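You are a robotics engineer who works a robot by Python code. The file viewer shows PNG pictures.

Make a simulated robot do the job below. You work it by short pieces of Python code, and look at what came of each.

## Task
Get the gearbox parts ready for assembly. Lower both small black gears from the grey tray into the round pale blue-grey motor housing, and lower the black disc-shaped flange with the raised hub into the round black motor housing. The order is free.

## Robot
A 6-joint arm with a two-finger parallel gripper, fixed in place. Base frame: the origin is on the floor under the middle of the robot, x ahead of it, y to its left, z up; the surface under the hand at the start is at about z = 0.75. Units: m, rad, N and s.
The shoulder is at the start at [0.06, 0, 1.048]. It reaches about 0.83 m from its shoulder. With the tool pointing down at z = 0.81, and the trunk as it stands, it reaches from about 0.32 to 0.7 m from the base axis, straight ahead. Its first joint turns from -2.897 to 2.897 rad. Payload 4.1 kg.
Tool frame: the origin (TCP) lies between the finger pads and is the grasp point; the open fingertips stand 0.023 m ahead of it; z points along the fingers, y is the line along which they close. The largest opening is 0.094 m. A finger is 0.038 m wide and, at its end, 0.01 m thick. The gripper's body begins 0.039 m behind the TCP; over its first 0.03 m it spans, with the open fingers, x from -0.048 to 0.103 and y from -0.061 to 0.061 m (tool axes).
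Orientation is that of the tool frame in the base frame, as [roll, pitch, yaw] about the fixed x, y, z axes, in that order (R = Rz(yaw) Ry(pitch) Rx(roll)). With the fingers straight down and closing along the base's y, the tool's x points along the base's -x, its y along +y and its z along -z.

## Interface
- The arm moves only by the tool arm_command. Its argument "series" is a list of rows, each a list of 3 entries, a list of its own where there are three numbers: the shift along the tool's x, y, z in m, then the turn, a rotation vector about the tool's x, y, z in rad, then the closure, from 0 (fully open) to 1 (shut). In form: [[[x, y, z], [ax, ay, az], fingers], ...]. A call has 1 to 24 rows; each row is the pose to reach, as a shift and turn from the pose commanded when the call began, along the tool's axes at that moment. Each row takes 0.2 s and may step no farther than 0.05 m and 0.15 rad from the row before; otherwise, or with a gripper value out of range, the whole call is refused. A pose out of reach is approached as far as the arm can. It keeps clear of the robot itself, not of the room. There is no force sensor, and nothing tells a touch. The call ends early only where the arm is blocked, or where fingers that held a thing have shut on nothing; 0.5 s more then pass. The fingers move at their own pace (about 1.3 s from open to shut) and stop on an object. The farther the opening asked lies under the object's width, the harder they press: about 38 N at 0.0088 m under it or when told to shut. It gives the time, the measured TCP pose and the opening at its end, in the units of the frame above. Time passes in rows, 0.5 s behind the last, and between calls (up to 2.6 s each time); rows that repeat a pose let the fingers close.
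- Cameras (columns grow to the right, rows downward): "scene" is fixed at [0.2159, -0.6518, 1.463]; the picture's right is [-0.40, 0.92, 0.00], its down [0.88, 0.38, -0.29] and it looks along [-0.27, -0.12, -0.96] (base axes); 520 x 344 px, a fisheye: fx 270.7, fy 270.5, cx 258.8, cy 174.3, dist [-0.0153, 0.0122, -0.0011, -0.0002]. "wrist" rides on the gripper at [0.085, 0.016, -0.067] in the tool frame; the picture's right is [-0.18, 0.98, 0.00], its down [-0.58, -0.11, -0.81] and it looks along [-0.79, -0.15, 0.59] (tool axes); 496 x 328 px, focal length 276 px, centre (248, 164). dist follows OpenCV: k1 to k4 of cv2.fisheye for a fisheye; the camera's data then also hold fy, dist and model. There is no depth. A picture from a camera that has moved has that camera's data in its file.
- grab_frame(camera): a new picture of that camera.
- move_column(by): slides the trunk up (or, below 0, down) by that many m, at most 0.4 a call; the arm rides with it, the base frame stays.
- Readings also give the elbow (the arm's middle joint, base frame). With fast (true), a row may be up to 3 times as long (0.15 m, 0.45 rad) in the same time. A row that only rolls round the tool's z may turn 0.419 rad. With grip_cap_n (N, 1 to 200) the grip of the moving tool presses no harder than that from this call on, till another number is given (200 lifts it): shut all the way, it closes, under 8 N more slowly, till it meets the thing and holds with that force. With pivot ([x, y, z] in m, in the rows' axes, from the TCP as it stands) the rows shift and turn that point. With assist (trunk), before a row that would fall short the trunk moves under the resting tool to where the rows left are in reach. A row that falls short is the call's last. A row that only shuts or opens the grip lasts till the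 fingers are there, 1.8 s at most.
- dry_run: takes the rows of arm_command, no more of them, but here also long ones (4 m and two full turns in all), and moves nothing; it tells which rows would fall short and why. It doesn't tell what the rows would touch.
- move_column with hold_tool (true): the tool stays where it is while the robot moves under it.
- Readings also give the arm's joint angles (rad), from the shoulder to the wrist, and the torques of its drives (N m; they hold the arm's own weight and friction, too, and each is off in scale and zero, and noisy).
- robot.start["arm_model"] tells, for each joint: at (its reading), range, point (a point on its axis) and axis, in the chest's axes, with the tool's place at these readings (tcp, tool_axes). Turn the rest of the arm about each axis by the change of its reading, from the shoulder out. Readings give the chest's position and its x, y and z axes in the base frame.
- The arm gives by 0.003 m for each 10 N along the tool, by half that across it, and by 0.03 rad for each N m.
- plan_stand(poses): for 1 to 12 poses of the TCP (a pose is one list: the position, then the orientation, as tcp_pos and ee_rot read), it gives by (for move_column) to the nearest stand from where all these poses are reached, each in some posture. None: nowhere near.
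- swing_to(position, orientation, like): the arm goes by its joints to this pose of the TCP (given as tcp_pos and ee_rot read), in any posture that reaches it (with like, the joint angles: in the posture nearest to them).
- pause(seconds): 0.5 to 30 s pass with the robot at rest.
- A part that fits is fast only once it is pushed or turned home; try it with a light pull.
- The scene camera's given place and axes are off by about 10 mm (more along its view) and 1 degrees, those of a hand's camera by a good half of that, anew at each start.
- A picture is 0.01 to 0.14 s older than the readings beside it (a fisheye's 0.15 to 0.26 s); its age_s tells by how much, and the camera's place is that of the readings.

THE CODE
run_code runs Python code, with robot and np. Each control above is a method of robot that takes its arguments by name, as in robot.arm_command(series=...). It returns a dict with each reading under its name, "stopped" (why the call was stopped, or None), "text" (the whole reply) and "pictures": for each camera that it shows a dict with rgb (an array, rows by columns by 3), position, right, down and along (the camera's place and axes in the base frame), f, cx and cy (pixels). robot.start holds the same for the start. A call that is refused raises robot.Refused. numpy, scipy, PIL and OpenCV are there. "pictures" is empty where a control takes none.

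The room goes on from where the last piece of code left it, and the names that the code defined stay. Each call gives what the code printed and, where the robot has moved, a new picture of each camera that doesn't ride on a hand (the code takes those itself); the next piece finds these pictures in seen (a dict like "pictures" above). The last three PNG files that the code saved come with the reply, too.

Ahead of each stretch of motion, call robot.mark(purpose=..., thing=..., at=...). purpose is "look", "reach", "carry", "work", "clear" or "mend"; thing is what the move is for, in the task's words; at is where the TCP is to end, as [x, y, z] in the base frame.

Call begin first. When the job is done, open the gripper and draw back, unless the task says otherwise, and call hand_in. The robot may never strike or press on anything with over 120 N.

Request:
begin()

```text
The code runs in /workdir/runs/start0.
time: 0.0
tcp_pos: [-0.0981, -0.3702, 1.0312]
ee_rot: [3.141, 0.001, -3.141]
width: 0.0941
joint angles: [1.974, 0.188, 0.0, 1.913, 0.0, 1.038, -1.974]
joint torques: [0.5, -11.85, -1.34, -6.87, 0.02, 0.12, 0.07]
elbow: [0.0235, -0.0865, 1.3456]
trunk travel left (down, up): [-0.478, 0.112]
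chest position: [-0.0007, 0.0009, 1.0482]
chest axes: [[1.0, -0.0002, 0.0001], [0.0002, 1.0, 0.0], [-0.0001, 0.0, 1.0]]
at 0 s; pictures: scene
```

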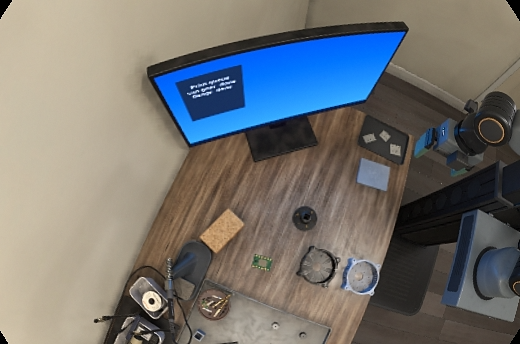

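```python
from PIL import Image
import cv2
print(robot.start.keys())
for k,v in robot.start.items():
    if k!='pictures': print(k,v)
s=robot.grab_frame(camera='scene'); 
print(s.keys())
P=s['pictures']['scene']
print({k:v for k,v in P.items() if k!='rgb'})
Image.fromarray(P['rgb']).resize((1560,1032),Image.LANCZOS).save('scene.png')
Image.fromarray(P['rgb']).crop((180,180,420,344)).resize((1440,984),Image.LANCZOS).save('scene_c.png')
w=robot.grab_frame(camera='wrist'); W=w['pictures']['wrist']
print({k:v for k,v in W.items() if k!='rgb'})
Image.fromarray(W['rgb']).resize((992,656),Image.LANCZOS).save('wrist.png')
```

```text
dict_keys(['stopped', 'text', 'time', 'tcp_pos', 'ee_rot', 'width', 'joint angles', 'joint torques', 'elbow', 'trunk travel left (down, up)', 'chest position', 'chest axes', 'pictures', 'arm_model'])
stopped None
text time: 0.0
tcp_pos: [-0.0981, -0.3702, 1.0312]
ee_rot: [3.141, 0.001, -3.141]
width: 0.0941
joint angles: [1.974, 0.188, 0.0, 1.913, 0.0, 1.038, -1.974]
joint torques: [0.5, -11.85, -1.34, -6.87, 0.02, 0.12, 0.07]
elbow: [0.0235, -0.0865, 1.3456]
trunk travel left (down, up): [-0.478, 0.112]
chest position: [-0.0007, 0.0009, 1.0482]
chest axes: [[1.0, -0.0002, 0.0001], [0.0002, 1.0, 0.0], [-0.0001, 0.0, 1.0]]
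time 0.0
tcp_pos [-0.0981, -0.3702, 1.0312]
ee_rot [3.141, 0.001, -3.141]
width 0.0941
joint angles [1.974, 0.188, 0.0, 1.913, 0.0, 1.038, -1.974]
joint torques [0.5, -11.85, -1.34, -6.87, 0.02, 0.12, 0.07]
elbow [0.0235, -0.0865, 1.3456]
trunk travel left (down, up) [-0.478, 0.112]
chest position [-0.0007, 0.0009, 1.0482]
chest axes [[1.0, -0.0002, 0.0001], [0.0002, 1.0, 0.0], [-0.0001, 0.0, 1.0]]
arm_model {'at': [1.97397, 0.18902, 0.0, 1.9134, 0.0, 1.03899, -1.97362], 'range': [[-2.86234, 2.86234], [-1.46608, 2.05949], [0.0, 0.0], [0.03491, 2.56563], [-2.86234, 2.86234], [-2.00713, 2.00713], [-3.00197, 3.00197]], 'point': [[0.0601, 0.0, -0.1608], [0.0601, 0.0, 0.0001], [0.0532, -0.0162, 0.092], [0.0231, -0.0867, 0.2999], [-0.0205, -0.189, 0.2764], [-0.098, -0.3706, 0.1603], [-0.098, -0.3706, 0.0903]], 'axis': [[-0.0001, 0.0, -1.0], [0.9198, -0.3923, -0.0001], [0.0, 0.0, 0.0], [0.9198, -0.3923, -0.0001], [-0.3381, -0.7928, -0.507], [0.9199, -0.3923, -0.0001], [-0.0001, 0.0, -1.0]], 'slides': [False, False, False, False, False, False, False], 'tcp': [-0.098, -0.3706, -0.0167], 'tool_axes': [[-1.0, 0.0003, 0.0001], [0.0003, 1.0, 0.0], [-0.0001, 0.0, -1.0]]}
dict_keys(['stopped', 'text', 'taken', 'pictures'])
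{'position': array([ 0.2159, -0.6518,  1.463 ]), 'right': array([-0.3991,  0.9169,  0.    ]), 'down': array([ 0.8769,  0.3817, -0.2923]), 'along': array([-0.268 , -0.1167, -0.9563]), 'f': 270.7, 'cx': 258.8, 'cy': 174.3, 'fy': 270.5, 'dist': array([-0.0153,  0.0122, -0.0011, -0.0002]), 'model': 'fisheye', 'age_s': 0.236}
{'position': array([-0.1829, -0.3559,  1.0987]), 'right': array([ 1.834e-01,  9.830e-01, -4.000e-04]), 'down': array([ 0.5818, -0.1082,  0.8061]), 'along': array([ 0.7924, -0.1481, -0.5918]), 'f': 275.5, 'cx': 248.0, 'cy': 164.0, 'age_s': 0.094}
at 0 s; pictures: scene.png, scene_c.png, wrist.png
```

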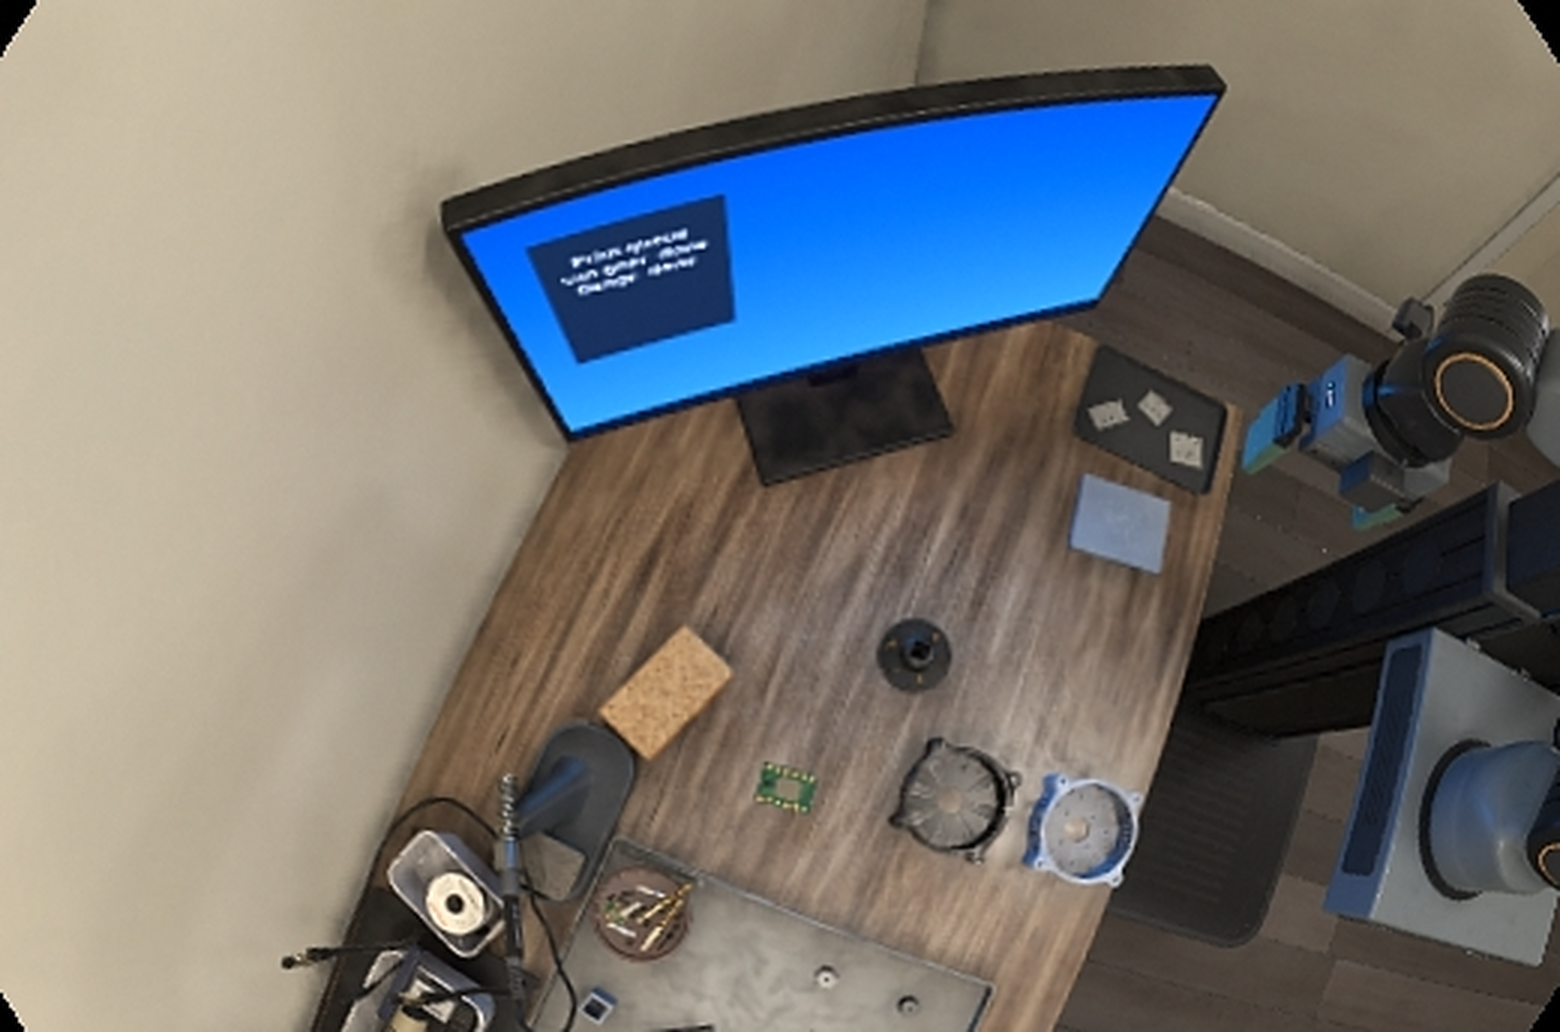

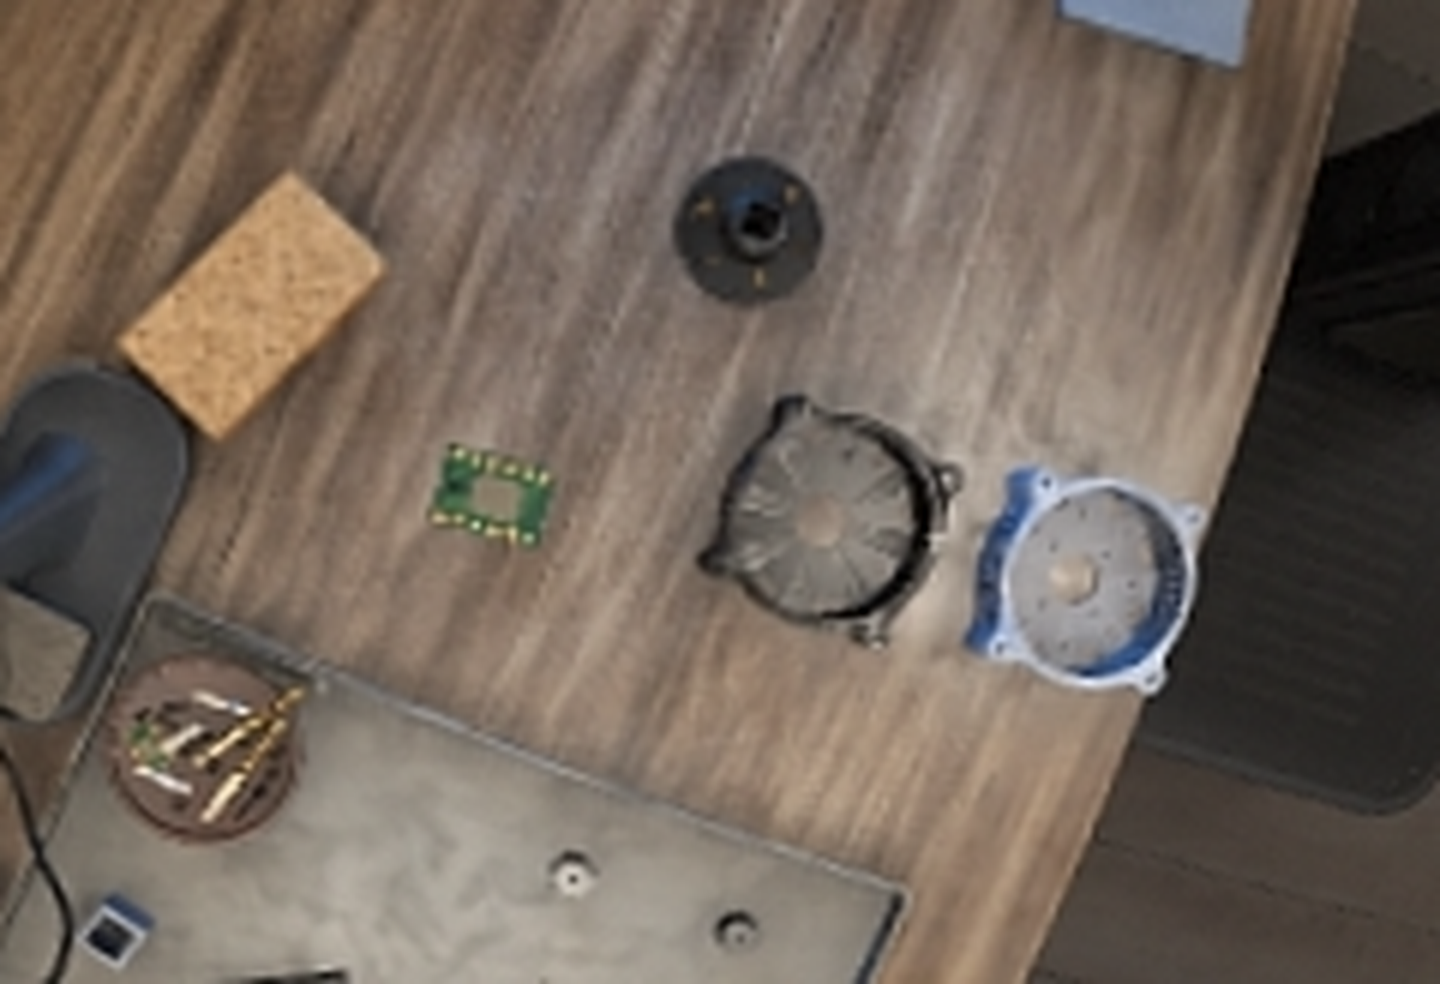

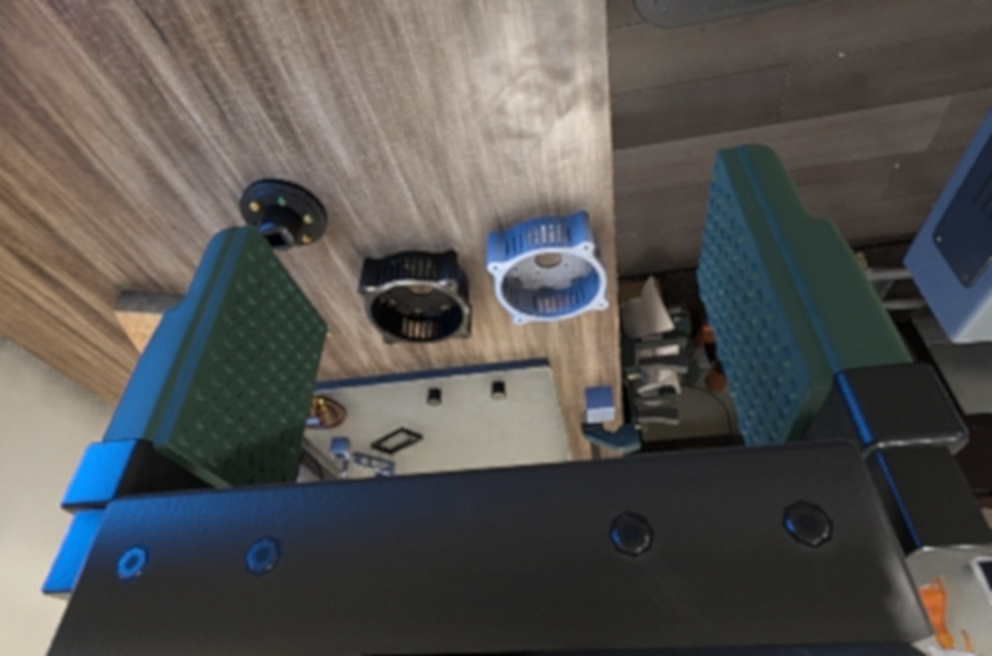

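```python
from scipy.spatial.transform import Rotation as Rot
def grab(cam,n=6):
    ims=[]
    for i in range(n):
        p=robot.grab_frame(camera=cam)['pictures'][cam]
        ims.append(p['rgb'].astype(float))
    p=dict(p); p['sd']=np.std(ims,0).mean(); p['rgb']=np.clip(np.mean(ims,0),0,255).round().astype(np.uint8)
    return p
def ray(P,u,v):
    if P.get('model')=='fisheye':
        K=np.array([[P['f'],0,P['cx']],[0,P['fy'],P['cy']],[0,0,1]])
        x,y=cv2.fisheye.undistortPoints(np.array([[[u,v]]],float),K,np.array(P['dist'],float))[0,0]
    else:
        x,y=(u-P['cx'])/P['f'],(v-P['cy'])/P['f']
    d=x*np.array(P['right'])+y*np.array(P['down'])+np.array(P['along'])
    return np.array(P['position']),d/np.linalg.norm(d)
def onz(P,u,v,z):
    o,d=ray(P,u,v); return o+d*(z-o[2])/d[2]
def proj(P,X):
    X=np.atleast_2d(X)-P['position']
    c=np.stack([X@P['right'],X@P['down'],X@P['along']],1)
    if P.get('model')=='fisheye':
        r=np.hypot(c[:,0],c[:,1]); th=np.arctan2(r,c[:,2]); k=P['dist']
        td=th*(1+k[0]*th**2+k[1]*th**4+k[2]*th**6+k[3]*th**8)
        return np.stack([P['cx']+P['f']*td*c[:,0]/r,P['cy']+P['fy']*td*c[:,1]/r],1)
    return np.stack([P['cx']+P['f']*c[:,0]/c[:,2],P['cy']+P['f']*c[:,1]/c[:,2]],1)
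def tri(*obs):
    A=np.zeros((3,3));b=np.zeros(3);rs=[]
    for P,u,v in obs:
        o,d=ray(P,u,v);M=np.eye(3)-np.outer(d,d);A+=M;b+=M@o;rs.append((o,M))
    X=np.linalg.solve(A,b)
    return X.round(4),[round(float(np.linalg.norm(M@(X-o))),4) for o,M in rs]
from PIL import ImageDraw
def crop(P,box,s,name,gamma=1.0,grid=10,marks=None):
    a=(255*(P['rgb']/255.)**gamma).astype(np.uint8)
    im=Image.fromarray(a).crop(box); im=im.resize((im.width*s,im.height*s),Image.BICUBIC)
    d=ImageDraw.Draw(im)
    if grid:
        for u in range((box[0]//grid+1)*grid,box[2],grid):
            x=(u-box[0]+.5)*s; d.line([x,0,x,8],fill=(255,255,0)); d.text((x-8,10),str(u),fill=(255,255,0))
        for v in range((box[1]//grid+1)*grid,box[3],grid):
            y=(v-box[1]+.5)*s; d.line([0,y,8,y],fill=(255,255,0)); d.text((10,y-5),str(v),fill=(255,255,0))
    if marks is not None:
        for m in marks:
            x,y=(m[0]-box[0]+.5)*s,(m[1]-box[1]+.5)*s; d.ellipse([x-1.5,y-1.5,x+1.5,y+1.5],fill=(255,0,0))
    im.save(name)
S0=grab('scene');W0=grab('wrist');print(S0['sd'],W0['sd'])
crop(S0,(260,195,390,344),8,'a.png',0.7)
crop(W0,(110,80,320,240),7,'b.png',0.7)
```

```text
0.6935659216941803 4.1772490993351035
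at 0 s; pictures: a.png, b.png
```

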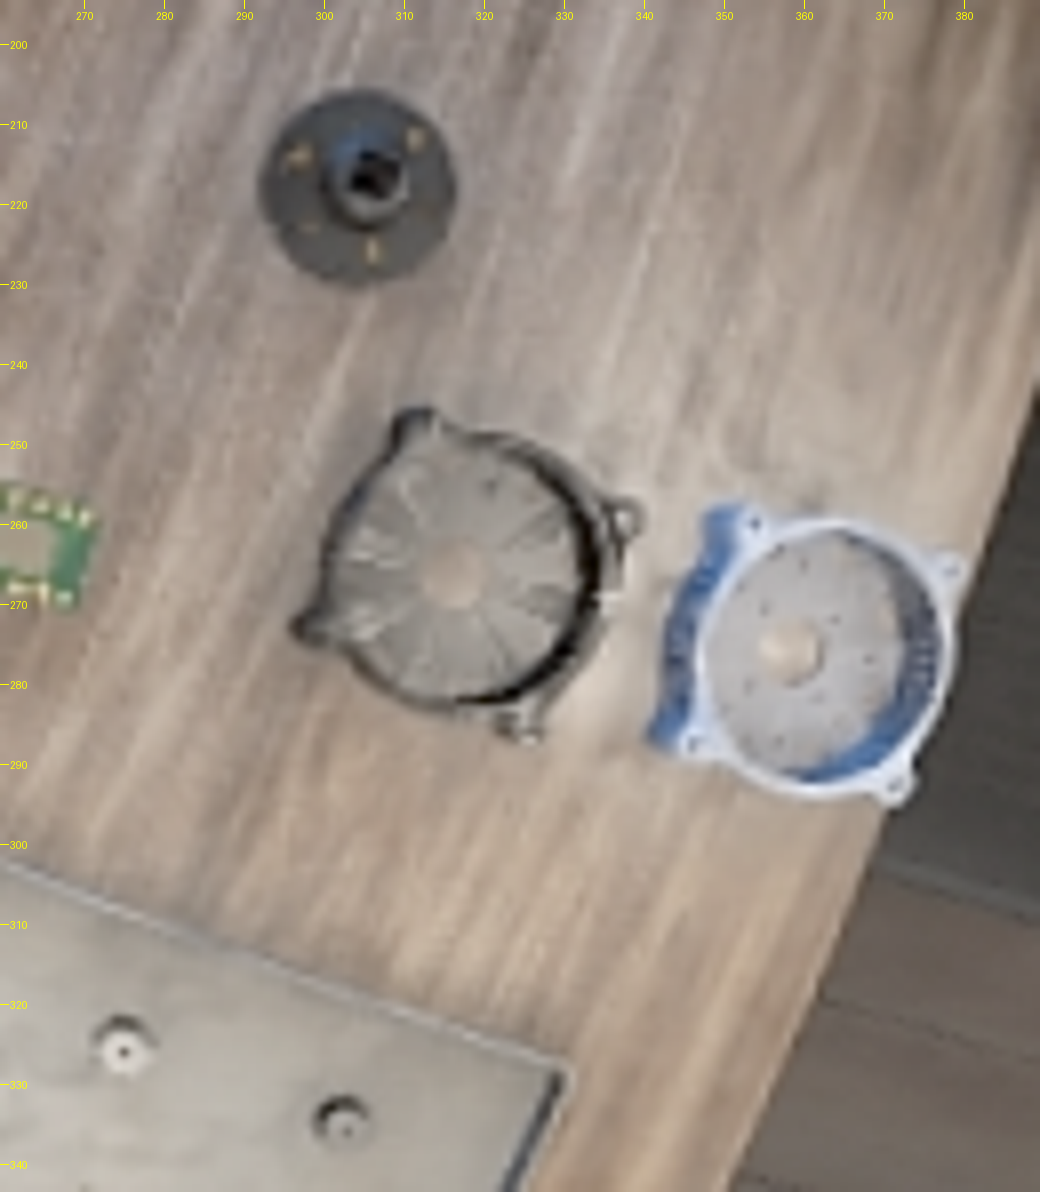

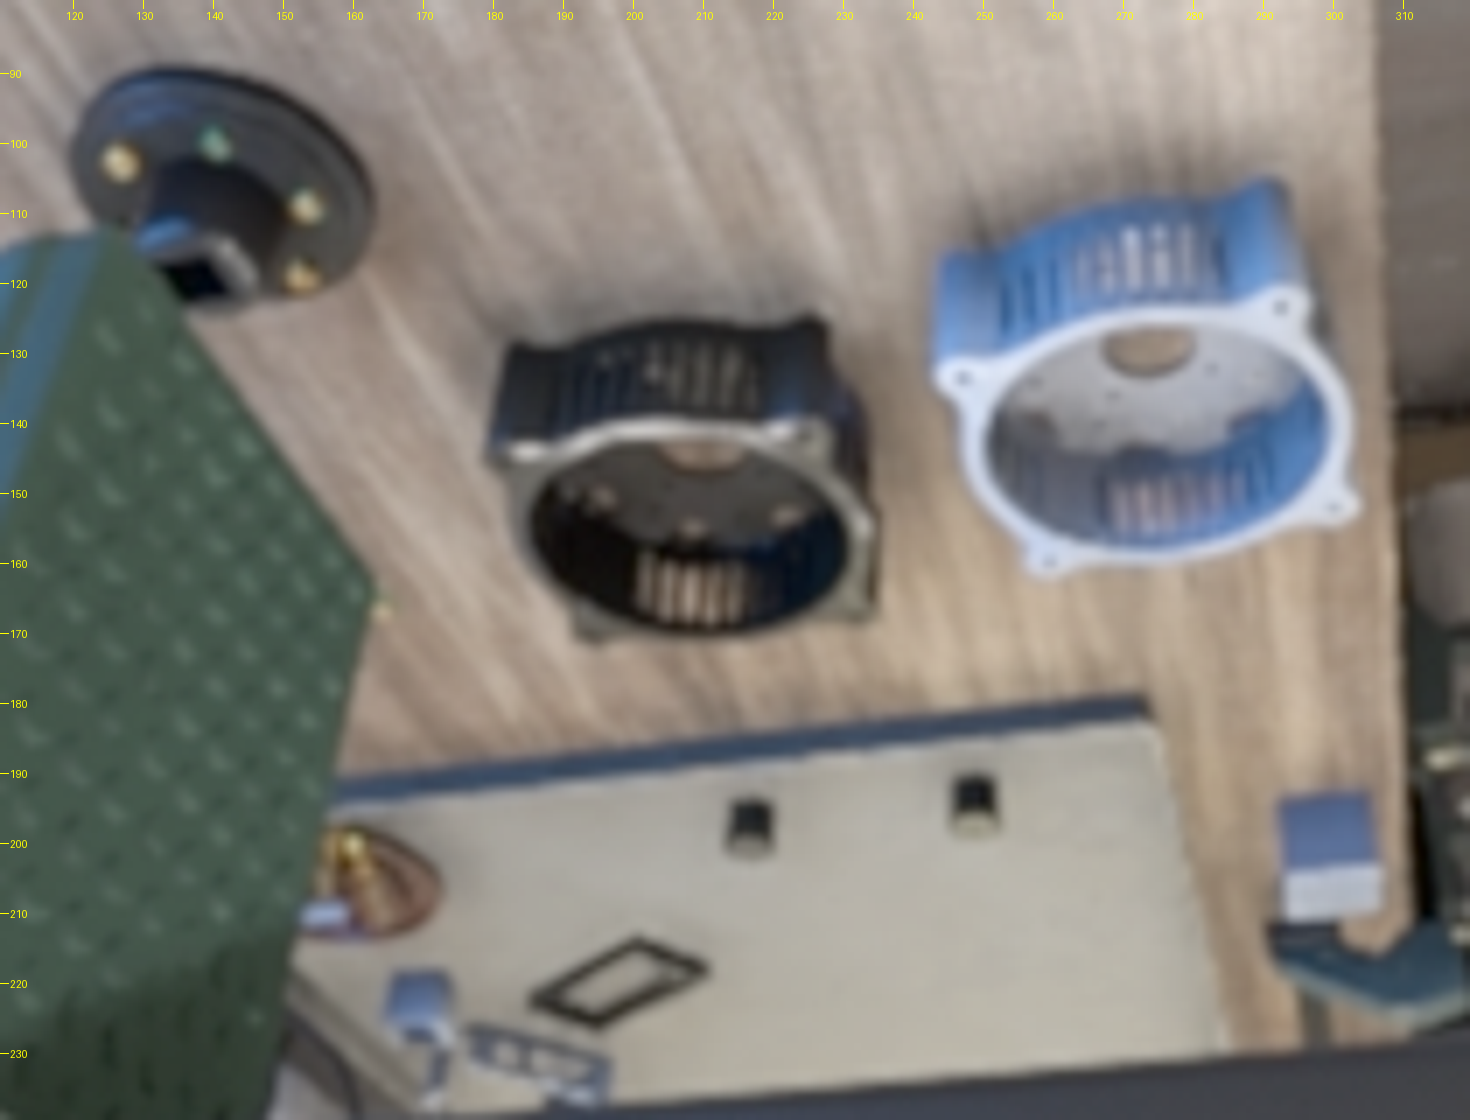

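```python
pairs={'bl1':((353.8,260),(247,133.5)),'bl2':((378.3,265.7),(292.5,123.4)),'bl3':((371.3,292.8),(299.8,152)),'bl4':((346.1,287.5),(259.3,159.5)),
'g1':((274.9,325.9),(216.5,200.5)),'g2':((302.8,335.4),(248.7,197.3)),
'k1':((313,247.5),(183,144.3)),'k2':((337.3,259.3),(225,142)),'k3':((325.3,285.3),(232,166.5)),
'hub':((306.3,216.3),(137.5,119)),'fl':((304.2,218),(141,106)),'tray':((330,328.5),(273.5,182.5)),'bhole':((358.3,276),(273.5,129))}
for k,(a,b) in pairs.items():
    print(k,tri((S0,*a),(W0,*b)), onz(S0,*a,0.75).round(3), onz(W0,*b,0.75).round(3))
print(onz(S0,291.7,218,.755),onz(S0,316.7,218,.755))
for uv in [(148,68),(408,22),(190,146),(366,101),(97,320),(169,258),(133,290)]:
    print(uv,[onz(S0,*uv,z).round(3) for z in (0.8,0.9,1.1,1.2)])
```

```text
bl1 (array([ 0.1415, -0.4198,  0.7938]), [0.0017, 0.0017]) [ 0.136 -0.406  0.75 ] [ 0.189 -0.427  0.75 ]
bl2 (array([ 0.1328, -0.3464,  0.7925]), [0.0022, 0.0022]) [ 0.127 -0.329  0.75 ] [ 0.178 -0.343  0.75 ]
bl3 (array([ 0.206 , -0.3378,  0.793 ]), [0.0024, 0.0024]) [ 0.205 -0.32   0.75 ] [ 0.263 -0.333  0.75 ]
bl4 (array([ 0.2144, -0.4113,  0.7933]), [0.0023, 0.0023]) [ 0.213 -0.398  0.75 ] [ 0.273 -0.417  0.75 ]
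g1 (array([ 0.3721, -0.5383,  0.7803]), [0.0026, 0.0026]) [ 0.378 -0.536  0.75 ] [ 0.427 -0.554  0.75 ]
g2 (array([ 0.3712, -0.4608,  0.7797]), [0.0032, 0.0032]) [ 0.377 -0.456  0.75 ] [ 0.426 -0.468  0.75 ]
k1 (array([ 0.1496, -0.5328,  0.7925]), [0.0017, 0.0017]) [ 0.144 -0.527  0.75 ] [ 0.197 -0.556  0.75 ]
k2 (array([ 0.1554, -0.4613,  0.7932]), [0.0029, 0.0029]) [ 0.15  -0.452  0.75 ] [ 0.205 -0.474  0.75 ]
k3 (array([ 0.2272, -0.4655,  0.7929]), [0.0023, 0.0023]) [ 0.227 -0.456  0.75 ] [ 0.287 -0.479  0.75 ]
hub (array([ 0.0818, -0.5792,  0.7914]), [0.0005, 0.0005]) [ 0.073 -0.575  0.75 ] [ 0.118 -0.609  0.75 ]
fl (array([ 0.0819, -0.5801,  0.762 ]), [0.0001, 0.0001]) [ 0.08  -0.579  0.75 ] [ 0.091 -0.588  0.75 ]
tray (array([ 0.3321, -0.3978,  0.7706]), [0.0031, 0.0031]) [ 0.334 -0.394  0.75 ] [ 0.367 -0.398  0.75 ]
bhole (array([ 0.1741, -0.3788,  0.7604]), [0.002, 0.002]) [ 0.173 -0.377  0.75 ] [ 0.187 -0.378  0.75 ]
[ 0.09358303 -0.61026747  0.755     ] [ 0.06774748 -0.547704    0.755     ]
(148, 68) [array([-0.163, -1.221,  0.8  ]), array([-0.106, -1.135,  0.9  ]), array([ 0.008, -0.963,  1.1  ]), array([ 0.066, -0.878,  1.2  ])]
(408, 22) [array([-0.84 , -0.423,  0.8  ]), array([-0.681, -0.458,  0.9  ]), array([-0.362, -0.527,  1.1  ]), array([-0.203, -0.561,  1.2  ])]
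(190, 146) [array([ 0.031, -0.936,  0.8  ]), array([ 0.059, -0.894,  0.9  ]), array([ 0.115, -0.808,  1.1  ]), array([ 0.143, -0.765,  1.2  ])]
(366, 101) [array([-0.316, -0.525,  0.8  ]), array([-0.236, -0.544,  0.9  ]), array([-0.076, -0.583,  1.1  ]), array([ 0.005, -0.602,  1.2  ])]
(97, 320) [array([ 0.591, -0.973,  0.8  ]), array([ 0.535, -0.925,  0.9  ]), array([ 0.421, -0.828,  1.1  ]), array([ 0.365, -0.779,  1.2  ])]
(169, 258) [array([ 0.321, -0.851,  0.8  ]), array([ 0.305, -0.821,  0.9  ]), array([ 0.274, -0.761,  1.1  ]), array([ 0.258, -0.731,  1.2  ])]
(133, 290) [array([ 0.448, -0.906,  0.8  ]), array([ 0.413, -0.868,  0.9  ]), array([ 0.343, -0.791,  1.1  ]), array([ 0.308, -0.753,  1.2  ])]
at 0 s; pictures: none, as the robot has not moved
```

```python
def Rof(r): return Rot.from_euler('xyz',r['ee_rot']).as_matrix()
st=robot.start
W0['tcp']=np.array(st['tcp_pos']);W0['R']=Rof(st);W0['width']=st['width']
def t2b(P,X): return P['tcp']+np.atleast_2d(X)@P['R'].T
print(W0['R'].T@(W0['position']-W0['tcp']),[W0['R'].T@W0[k] for k in('right','down','along')])
def fingerpts(w):
    pts=[]
    for s in(-1,1):
        for t in np.linspace(0,1,15):
            pts+=[[-.019+.038*t,s*w/2,.023],[.019,s*w/2,.023-.06*t],[-.019,s*w/2,.023-.06*t],[.019,s*(w/2+.01*t),.023]]
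    return np.array(pts)
crop(W0,(0,40,496,290),3,'a.png',0.6,20,proj(W0,t2b(W0,fingerpts(.0941))))
def fitc(X):
    X=np.array(X);A=np.c_[2*X[:,:2],np.ones(len(X))];s=np.linalg.lstsq(A,(X[:,:2]**2).sum(1),rcond=None)[0]
    r=np.sqrt(s[2]+s[0]**2+s[1]**2);return s[:2].round(4),round(r,4),np.std(np.linalg.norm(X[:,:2]-s[:2],axis=1)).round(4)
print(fitc([onz(W0,*uv,.793) for uv in[(250.3,143),(299.3,140),(275,125.5),(274,158.3)]]))
print(fitc([onz(W0,*uv,.793) for uv in[(185.2,154),(230.5,158),(207,142.5),(209,170)]]))
print(fitc([onz(S0,*uv,.793) for uv in[(347.8,277),(376.9,275),(363,260.7),(362,292.5)]]))
```

```text
[ 0.08472397  0.01439031 -0.06757624] [array([-0.18398205,  0.98289062,  0.0011665 ]), array([-0.58254158, -0.10806737, -0.80558205]), array([-0.79171989, -0.14892077,  0.59250386])]
(array([ 0.1757, -0.3768]), np.float64(0.042), np.float64(0.0006))
(array([ 0.1925, -0.4999]), np.float64(0.0407), np.float64(0.0))
(array([ 0.1732, -0.3811]), np.float64(0.0415), np.float64(0.0004))
at 0 s; pictures: a.png
```

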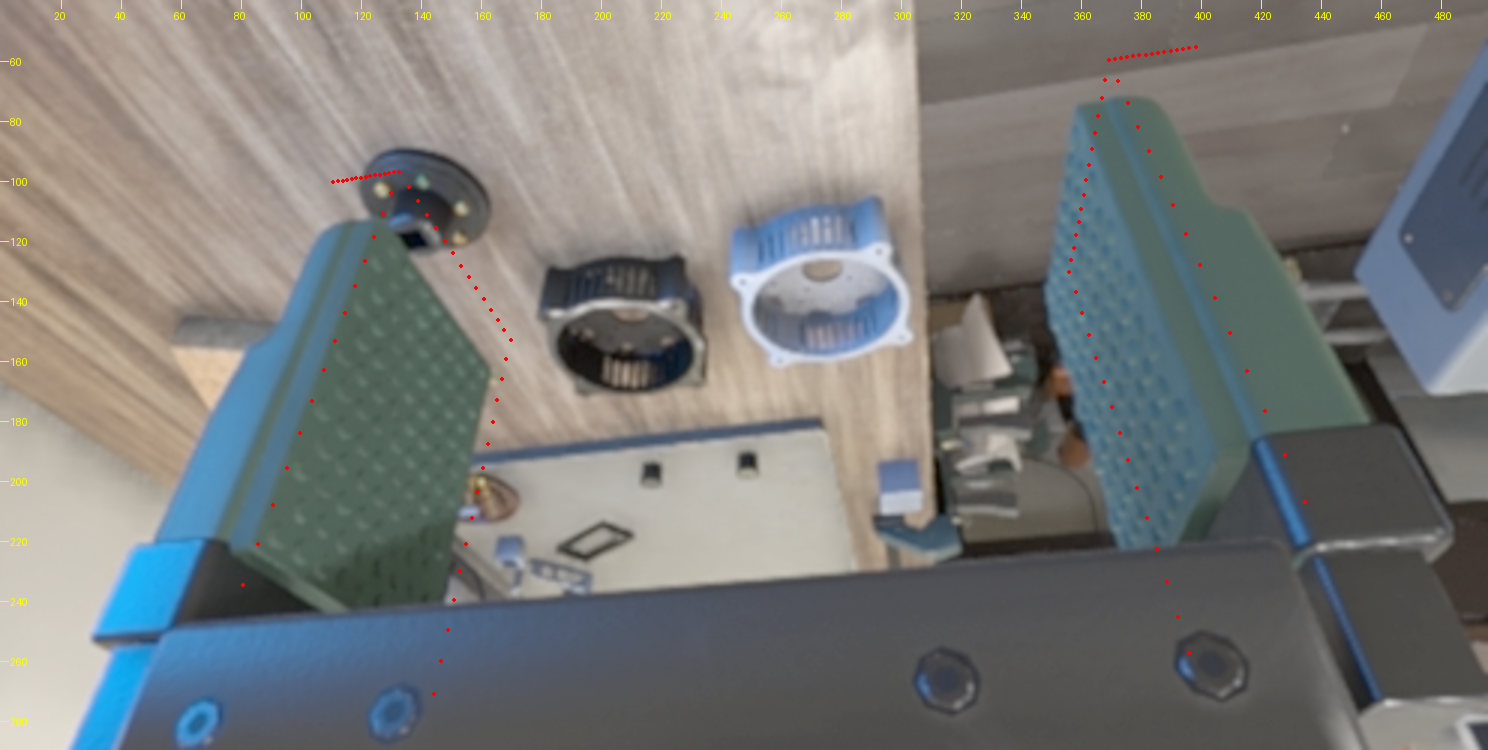

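```python
RD=np.diag([-1.,1,-1])
cmd={'p':np.array(st['tcp_pos']),'R':Rof(st),'g':0.0}
WMAX=0.094
def gw(w): return float(np.clip(1-w/WMAX,0,1))
def bez(pts,n=400):
    from math import comb
    pts=np.array(pts,float);m=len(pts)-1;t=np.linspace(0,1,n)[:,None]
    return sum(comb(m,i)*t**i*(1-t)**(m-i)*pts[i] for i in range(m+1))
def plan(ctrl,n,g=None,R=RD,gspan=(0,1),path=None):
    C=bez([cmd['p']]+list(ctrl)) if path is None else path
    L=np.r_[0,np.cumsum(np.linalg.norm(np.diff(C,axis=0),axis=1))]
    t=np.arange(1,n+1)/n; s=(1-np.cos(np.pi*t))/2
    Pp=np.stack([np.interp(s*L[-1],L,C[:,i]) for i in range(3)],1)
    rv=Rot.from_matrix(cmd['R'].T@R).as_rotvec()
    g=cmd['g'] if g is None else g
    gs=cmd['g']+(g-cmd['g'])*np.clip((t-gspan[0])/(gspan[1]-gspan[0]),0,1)
    rows=[[(cmd['R'].T@(p-cmd['p'])).tolist(),(rv*si).tolist(),float(gi)] for p,si,gi in zip(Pp,s,gs)]
    return rows,Pp,R,g
last=st
def show(r):
    print({k:r[k] for k in('stopped','time','tcp_pos','ee_rot','width','joint torques')})
def go(ctrl,n,g=None,R=RD,gspan=(0,1),path=None,end_g=None,**kw):
    global last
    rows,Pp,R,g=plan(ctrl,n,g,R,gspan,path)
    if end_g is not None:
        rows.append([rows[-1][0],rows[-1][1],end_g]); g=end_g
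    r=robot.arm_command(series=rows,**kw)
    cmd.update(p=Pp[-1].copy(),R=R,g=g); last=r; show(r); return r
def wgrab(n=8):
    P=grab('wrist',n);P['tcp']=np.array(last['tcp_pos']);P['R']=Rof(last);P['width']=last['width'];P['cmd']=cmd['p'].copy();return P
tgt=[0.050,-0.574,0.860]
ctrl=[[-0.01,-0.52,0.97],tgt]
rows,Pp,_,_=plan(ctrl,12,gw(.055))
print(np.linalg.norm(np.diff(Pp,axis=0),axis=1).max())
print(robot.dry_run(series=rows)['text'])
robot.mark(purpose='reach',thing='black disc-shaped flange with the raised hub',at=tgt)
r=go(ctrl,12,gw(.055)); print(r['text'])
W1=wgrab()
print(W1['R'].T@(W1['position']-W1['tcp']),[W1['R'].T@W1[k] for k in('right','down','along')])
crop(W1,(0,0,496,328),3,'a.png',0.7,20,proj(W1,t2b(W1,fingerpts(W1['width']))))
```

```text
0.04010223187553122
every row is in reach
{'stopped': None, 'time': 2.9, 'tcp_pos': [0.0489, -0.5751, 0.8594], 'ee_rot': [3.141, -0.001, -3.141], 'width': 0.0553, 'joint torques': [0.79, -20.95, -1.39, -6.5, 0.08, 0.02, 0.03]}
time: 2.9
tcp_pos: [0.0489, -0.5751, 0.8594]
ee_rot: [3.141, -0.001, -3.141]
width: 0.0553
joint angles: [1.588, 0.963, 0.0, 1.208, -0.002, 0.972, -1.587]
joint torques: [0.79, -20.95, -1.39, -6.5, 0.08, 0.02, 0.03]
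elbow: [0.0559, -0.275, 1.1982]
joints allow a turn about the tool's z of: [4.538, -1.396]
trunk travel left (down, up): [-0.478, 0.112]
chest position: [-0.0006, 0.0008, 1.0482]
chest axes: [[1.0, 0.0, 0.0], [0.0, 1.0, 0.0001], [0.0, -0.0001, 1.0]]
[ 0.08355901  0.0144895  -0.0675079 ] [array([-0.18378411,  0.98299024,  0.00199879]), array([-0.58253086, -0.10726823, -0.80574665]), array([-0.79180462, -0.14921995,  0.59222016])]
at 3 s; pictures: scene, a.png
```

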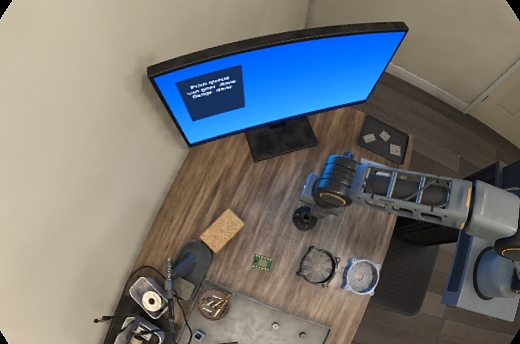

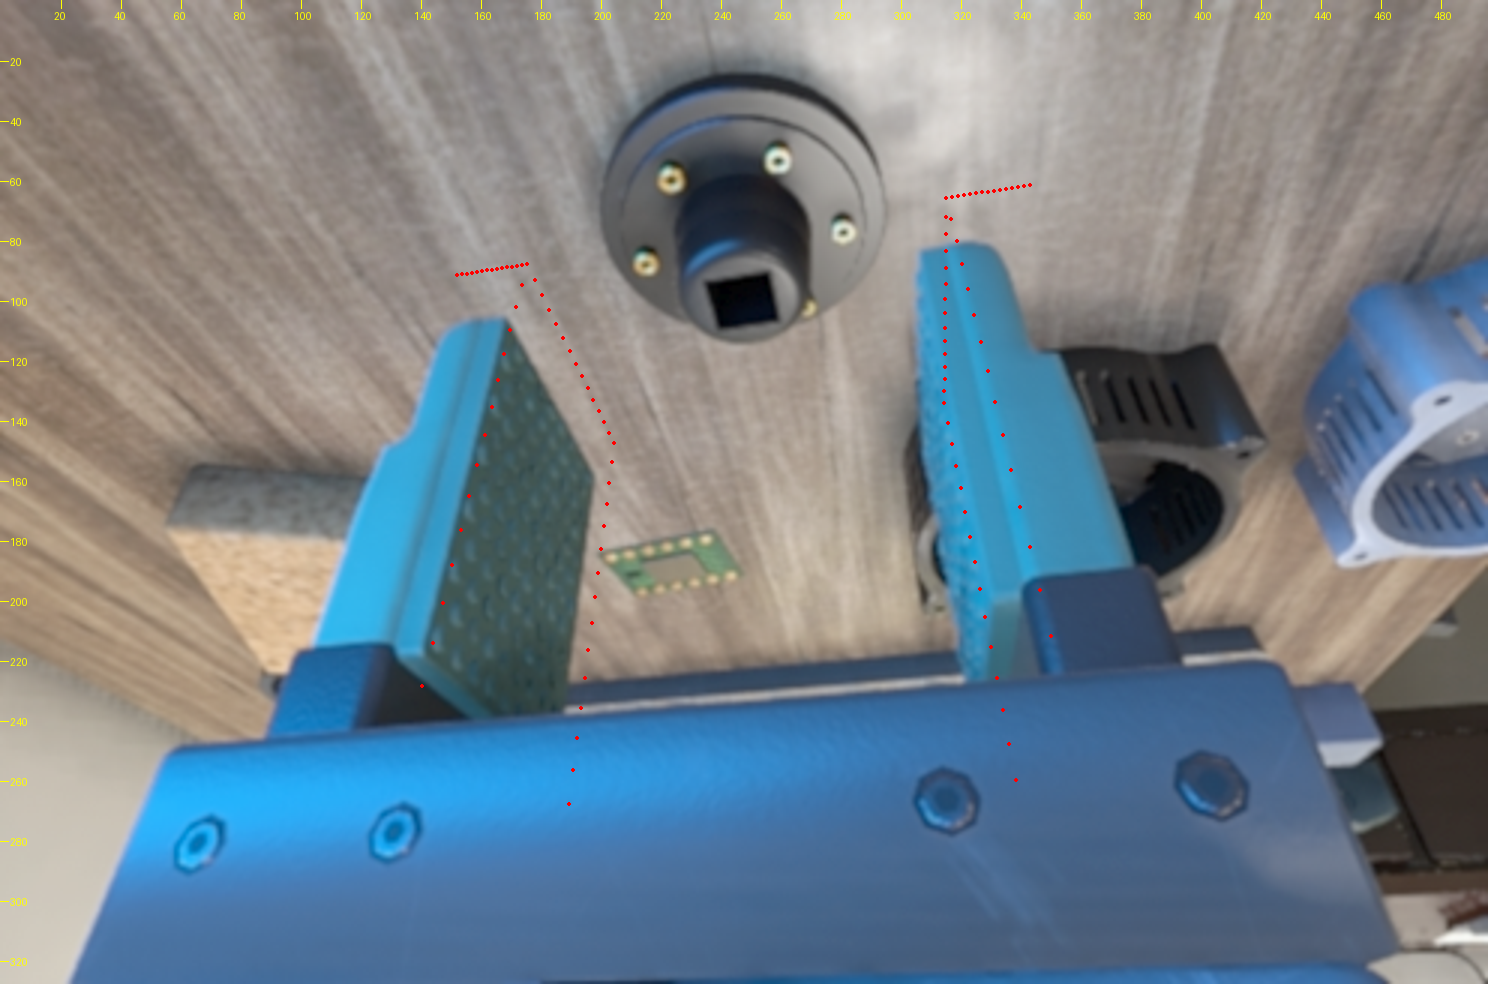

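```python
print(W1['position']-W1['cmd'], W0['position']-W0['tcp'])
crop(W1,(120,10,370,230),6,'a.png',0.7)
crop(W1,(350,80,496,240),7,'b.png',0.7)
def ortho(P,z,x0,x1,y0,y1,res=0.0005):
    xs=np.arange(x0,x1,res);ys=np.arange(y0,y1,res)
    X,Y=np.meshgrid(xs,ys,indexing='ij')
    uv=proj(P,np.c_[X.ravel(),Y.ravel(),np.full(X.size,z)]).astype(np.float32)
    return cv2.remap(P['rgb'],uv[:,0].reshape(X.shape),uv[:,1].reshape(X.shape),cv2.INTER_CUBIC)
Image.fromarray(np.hstack([ortho(P,.753,-0.02,.3,-.75,-.4,.0007) for P in(S0,W0,W1)])).save('c.png')
```

```text
[-0.0846  0.0133  0.067 ] [-0.0848  0.0143  0.0675]
at 3 s; pictures: a.png, b.png, c.png
```

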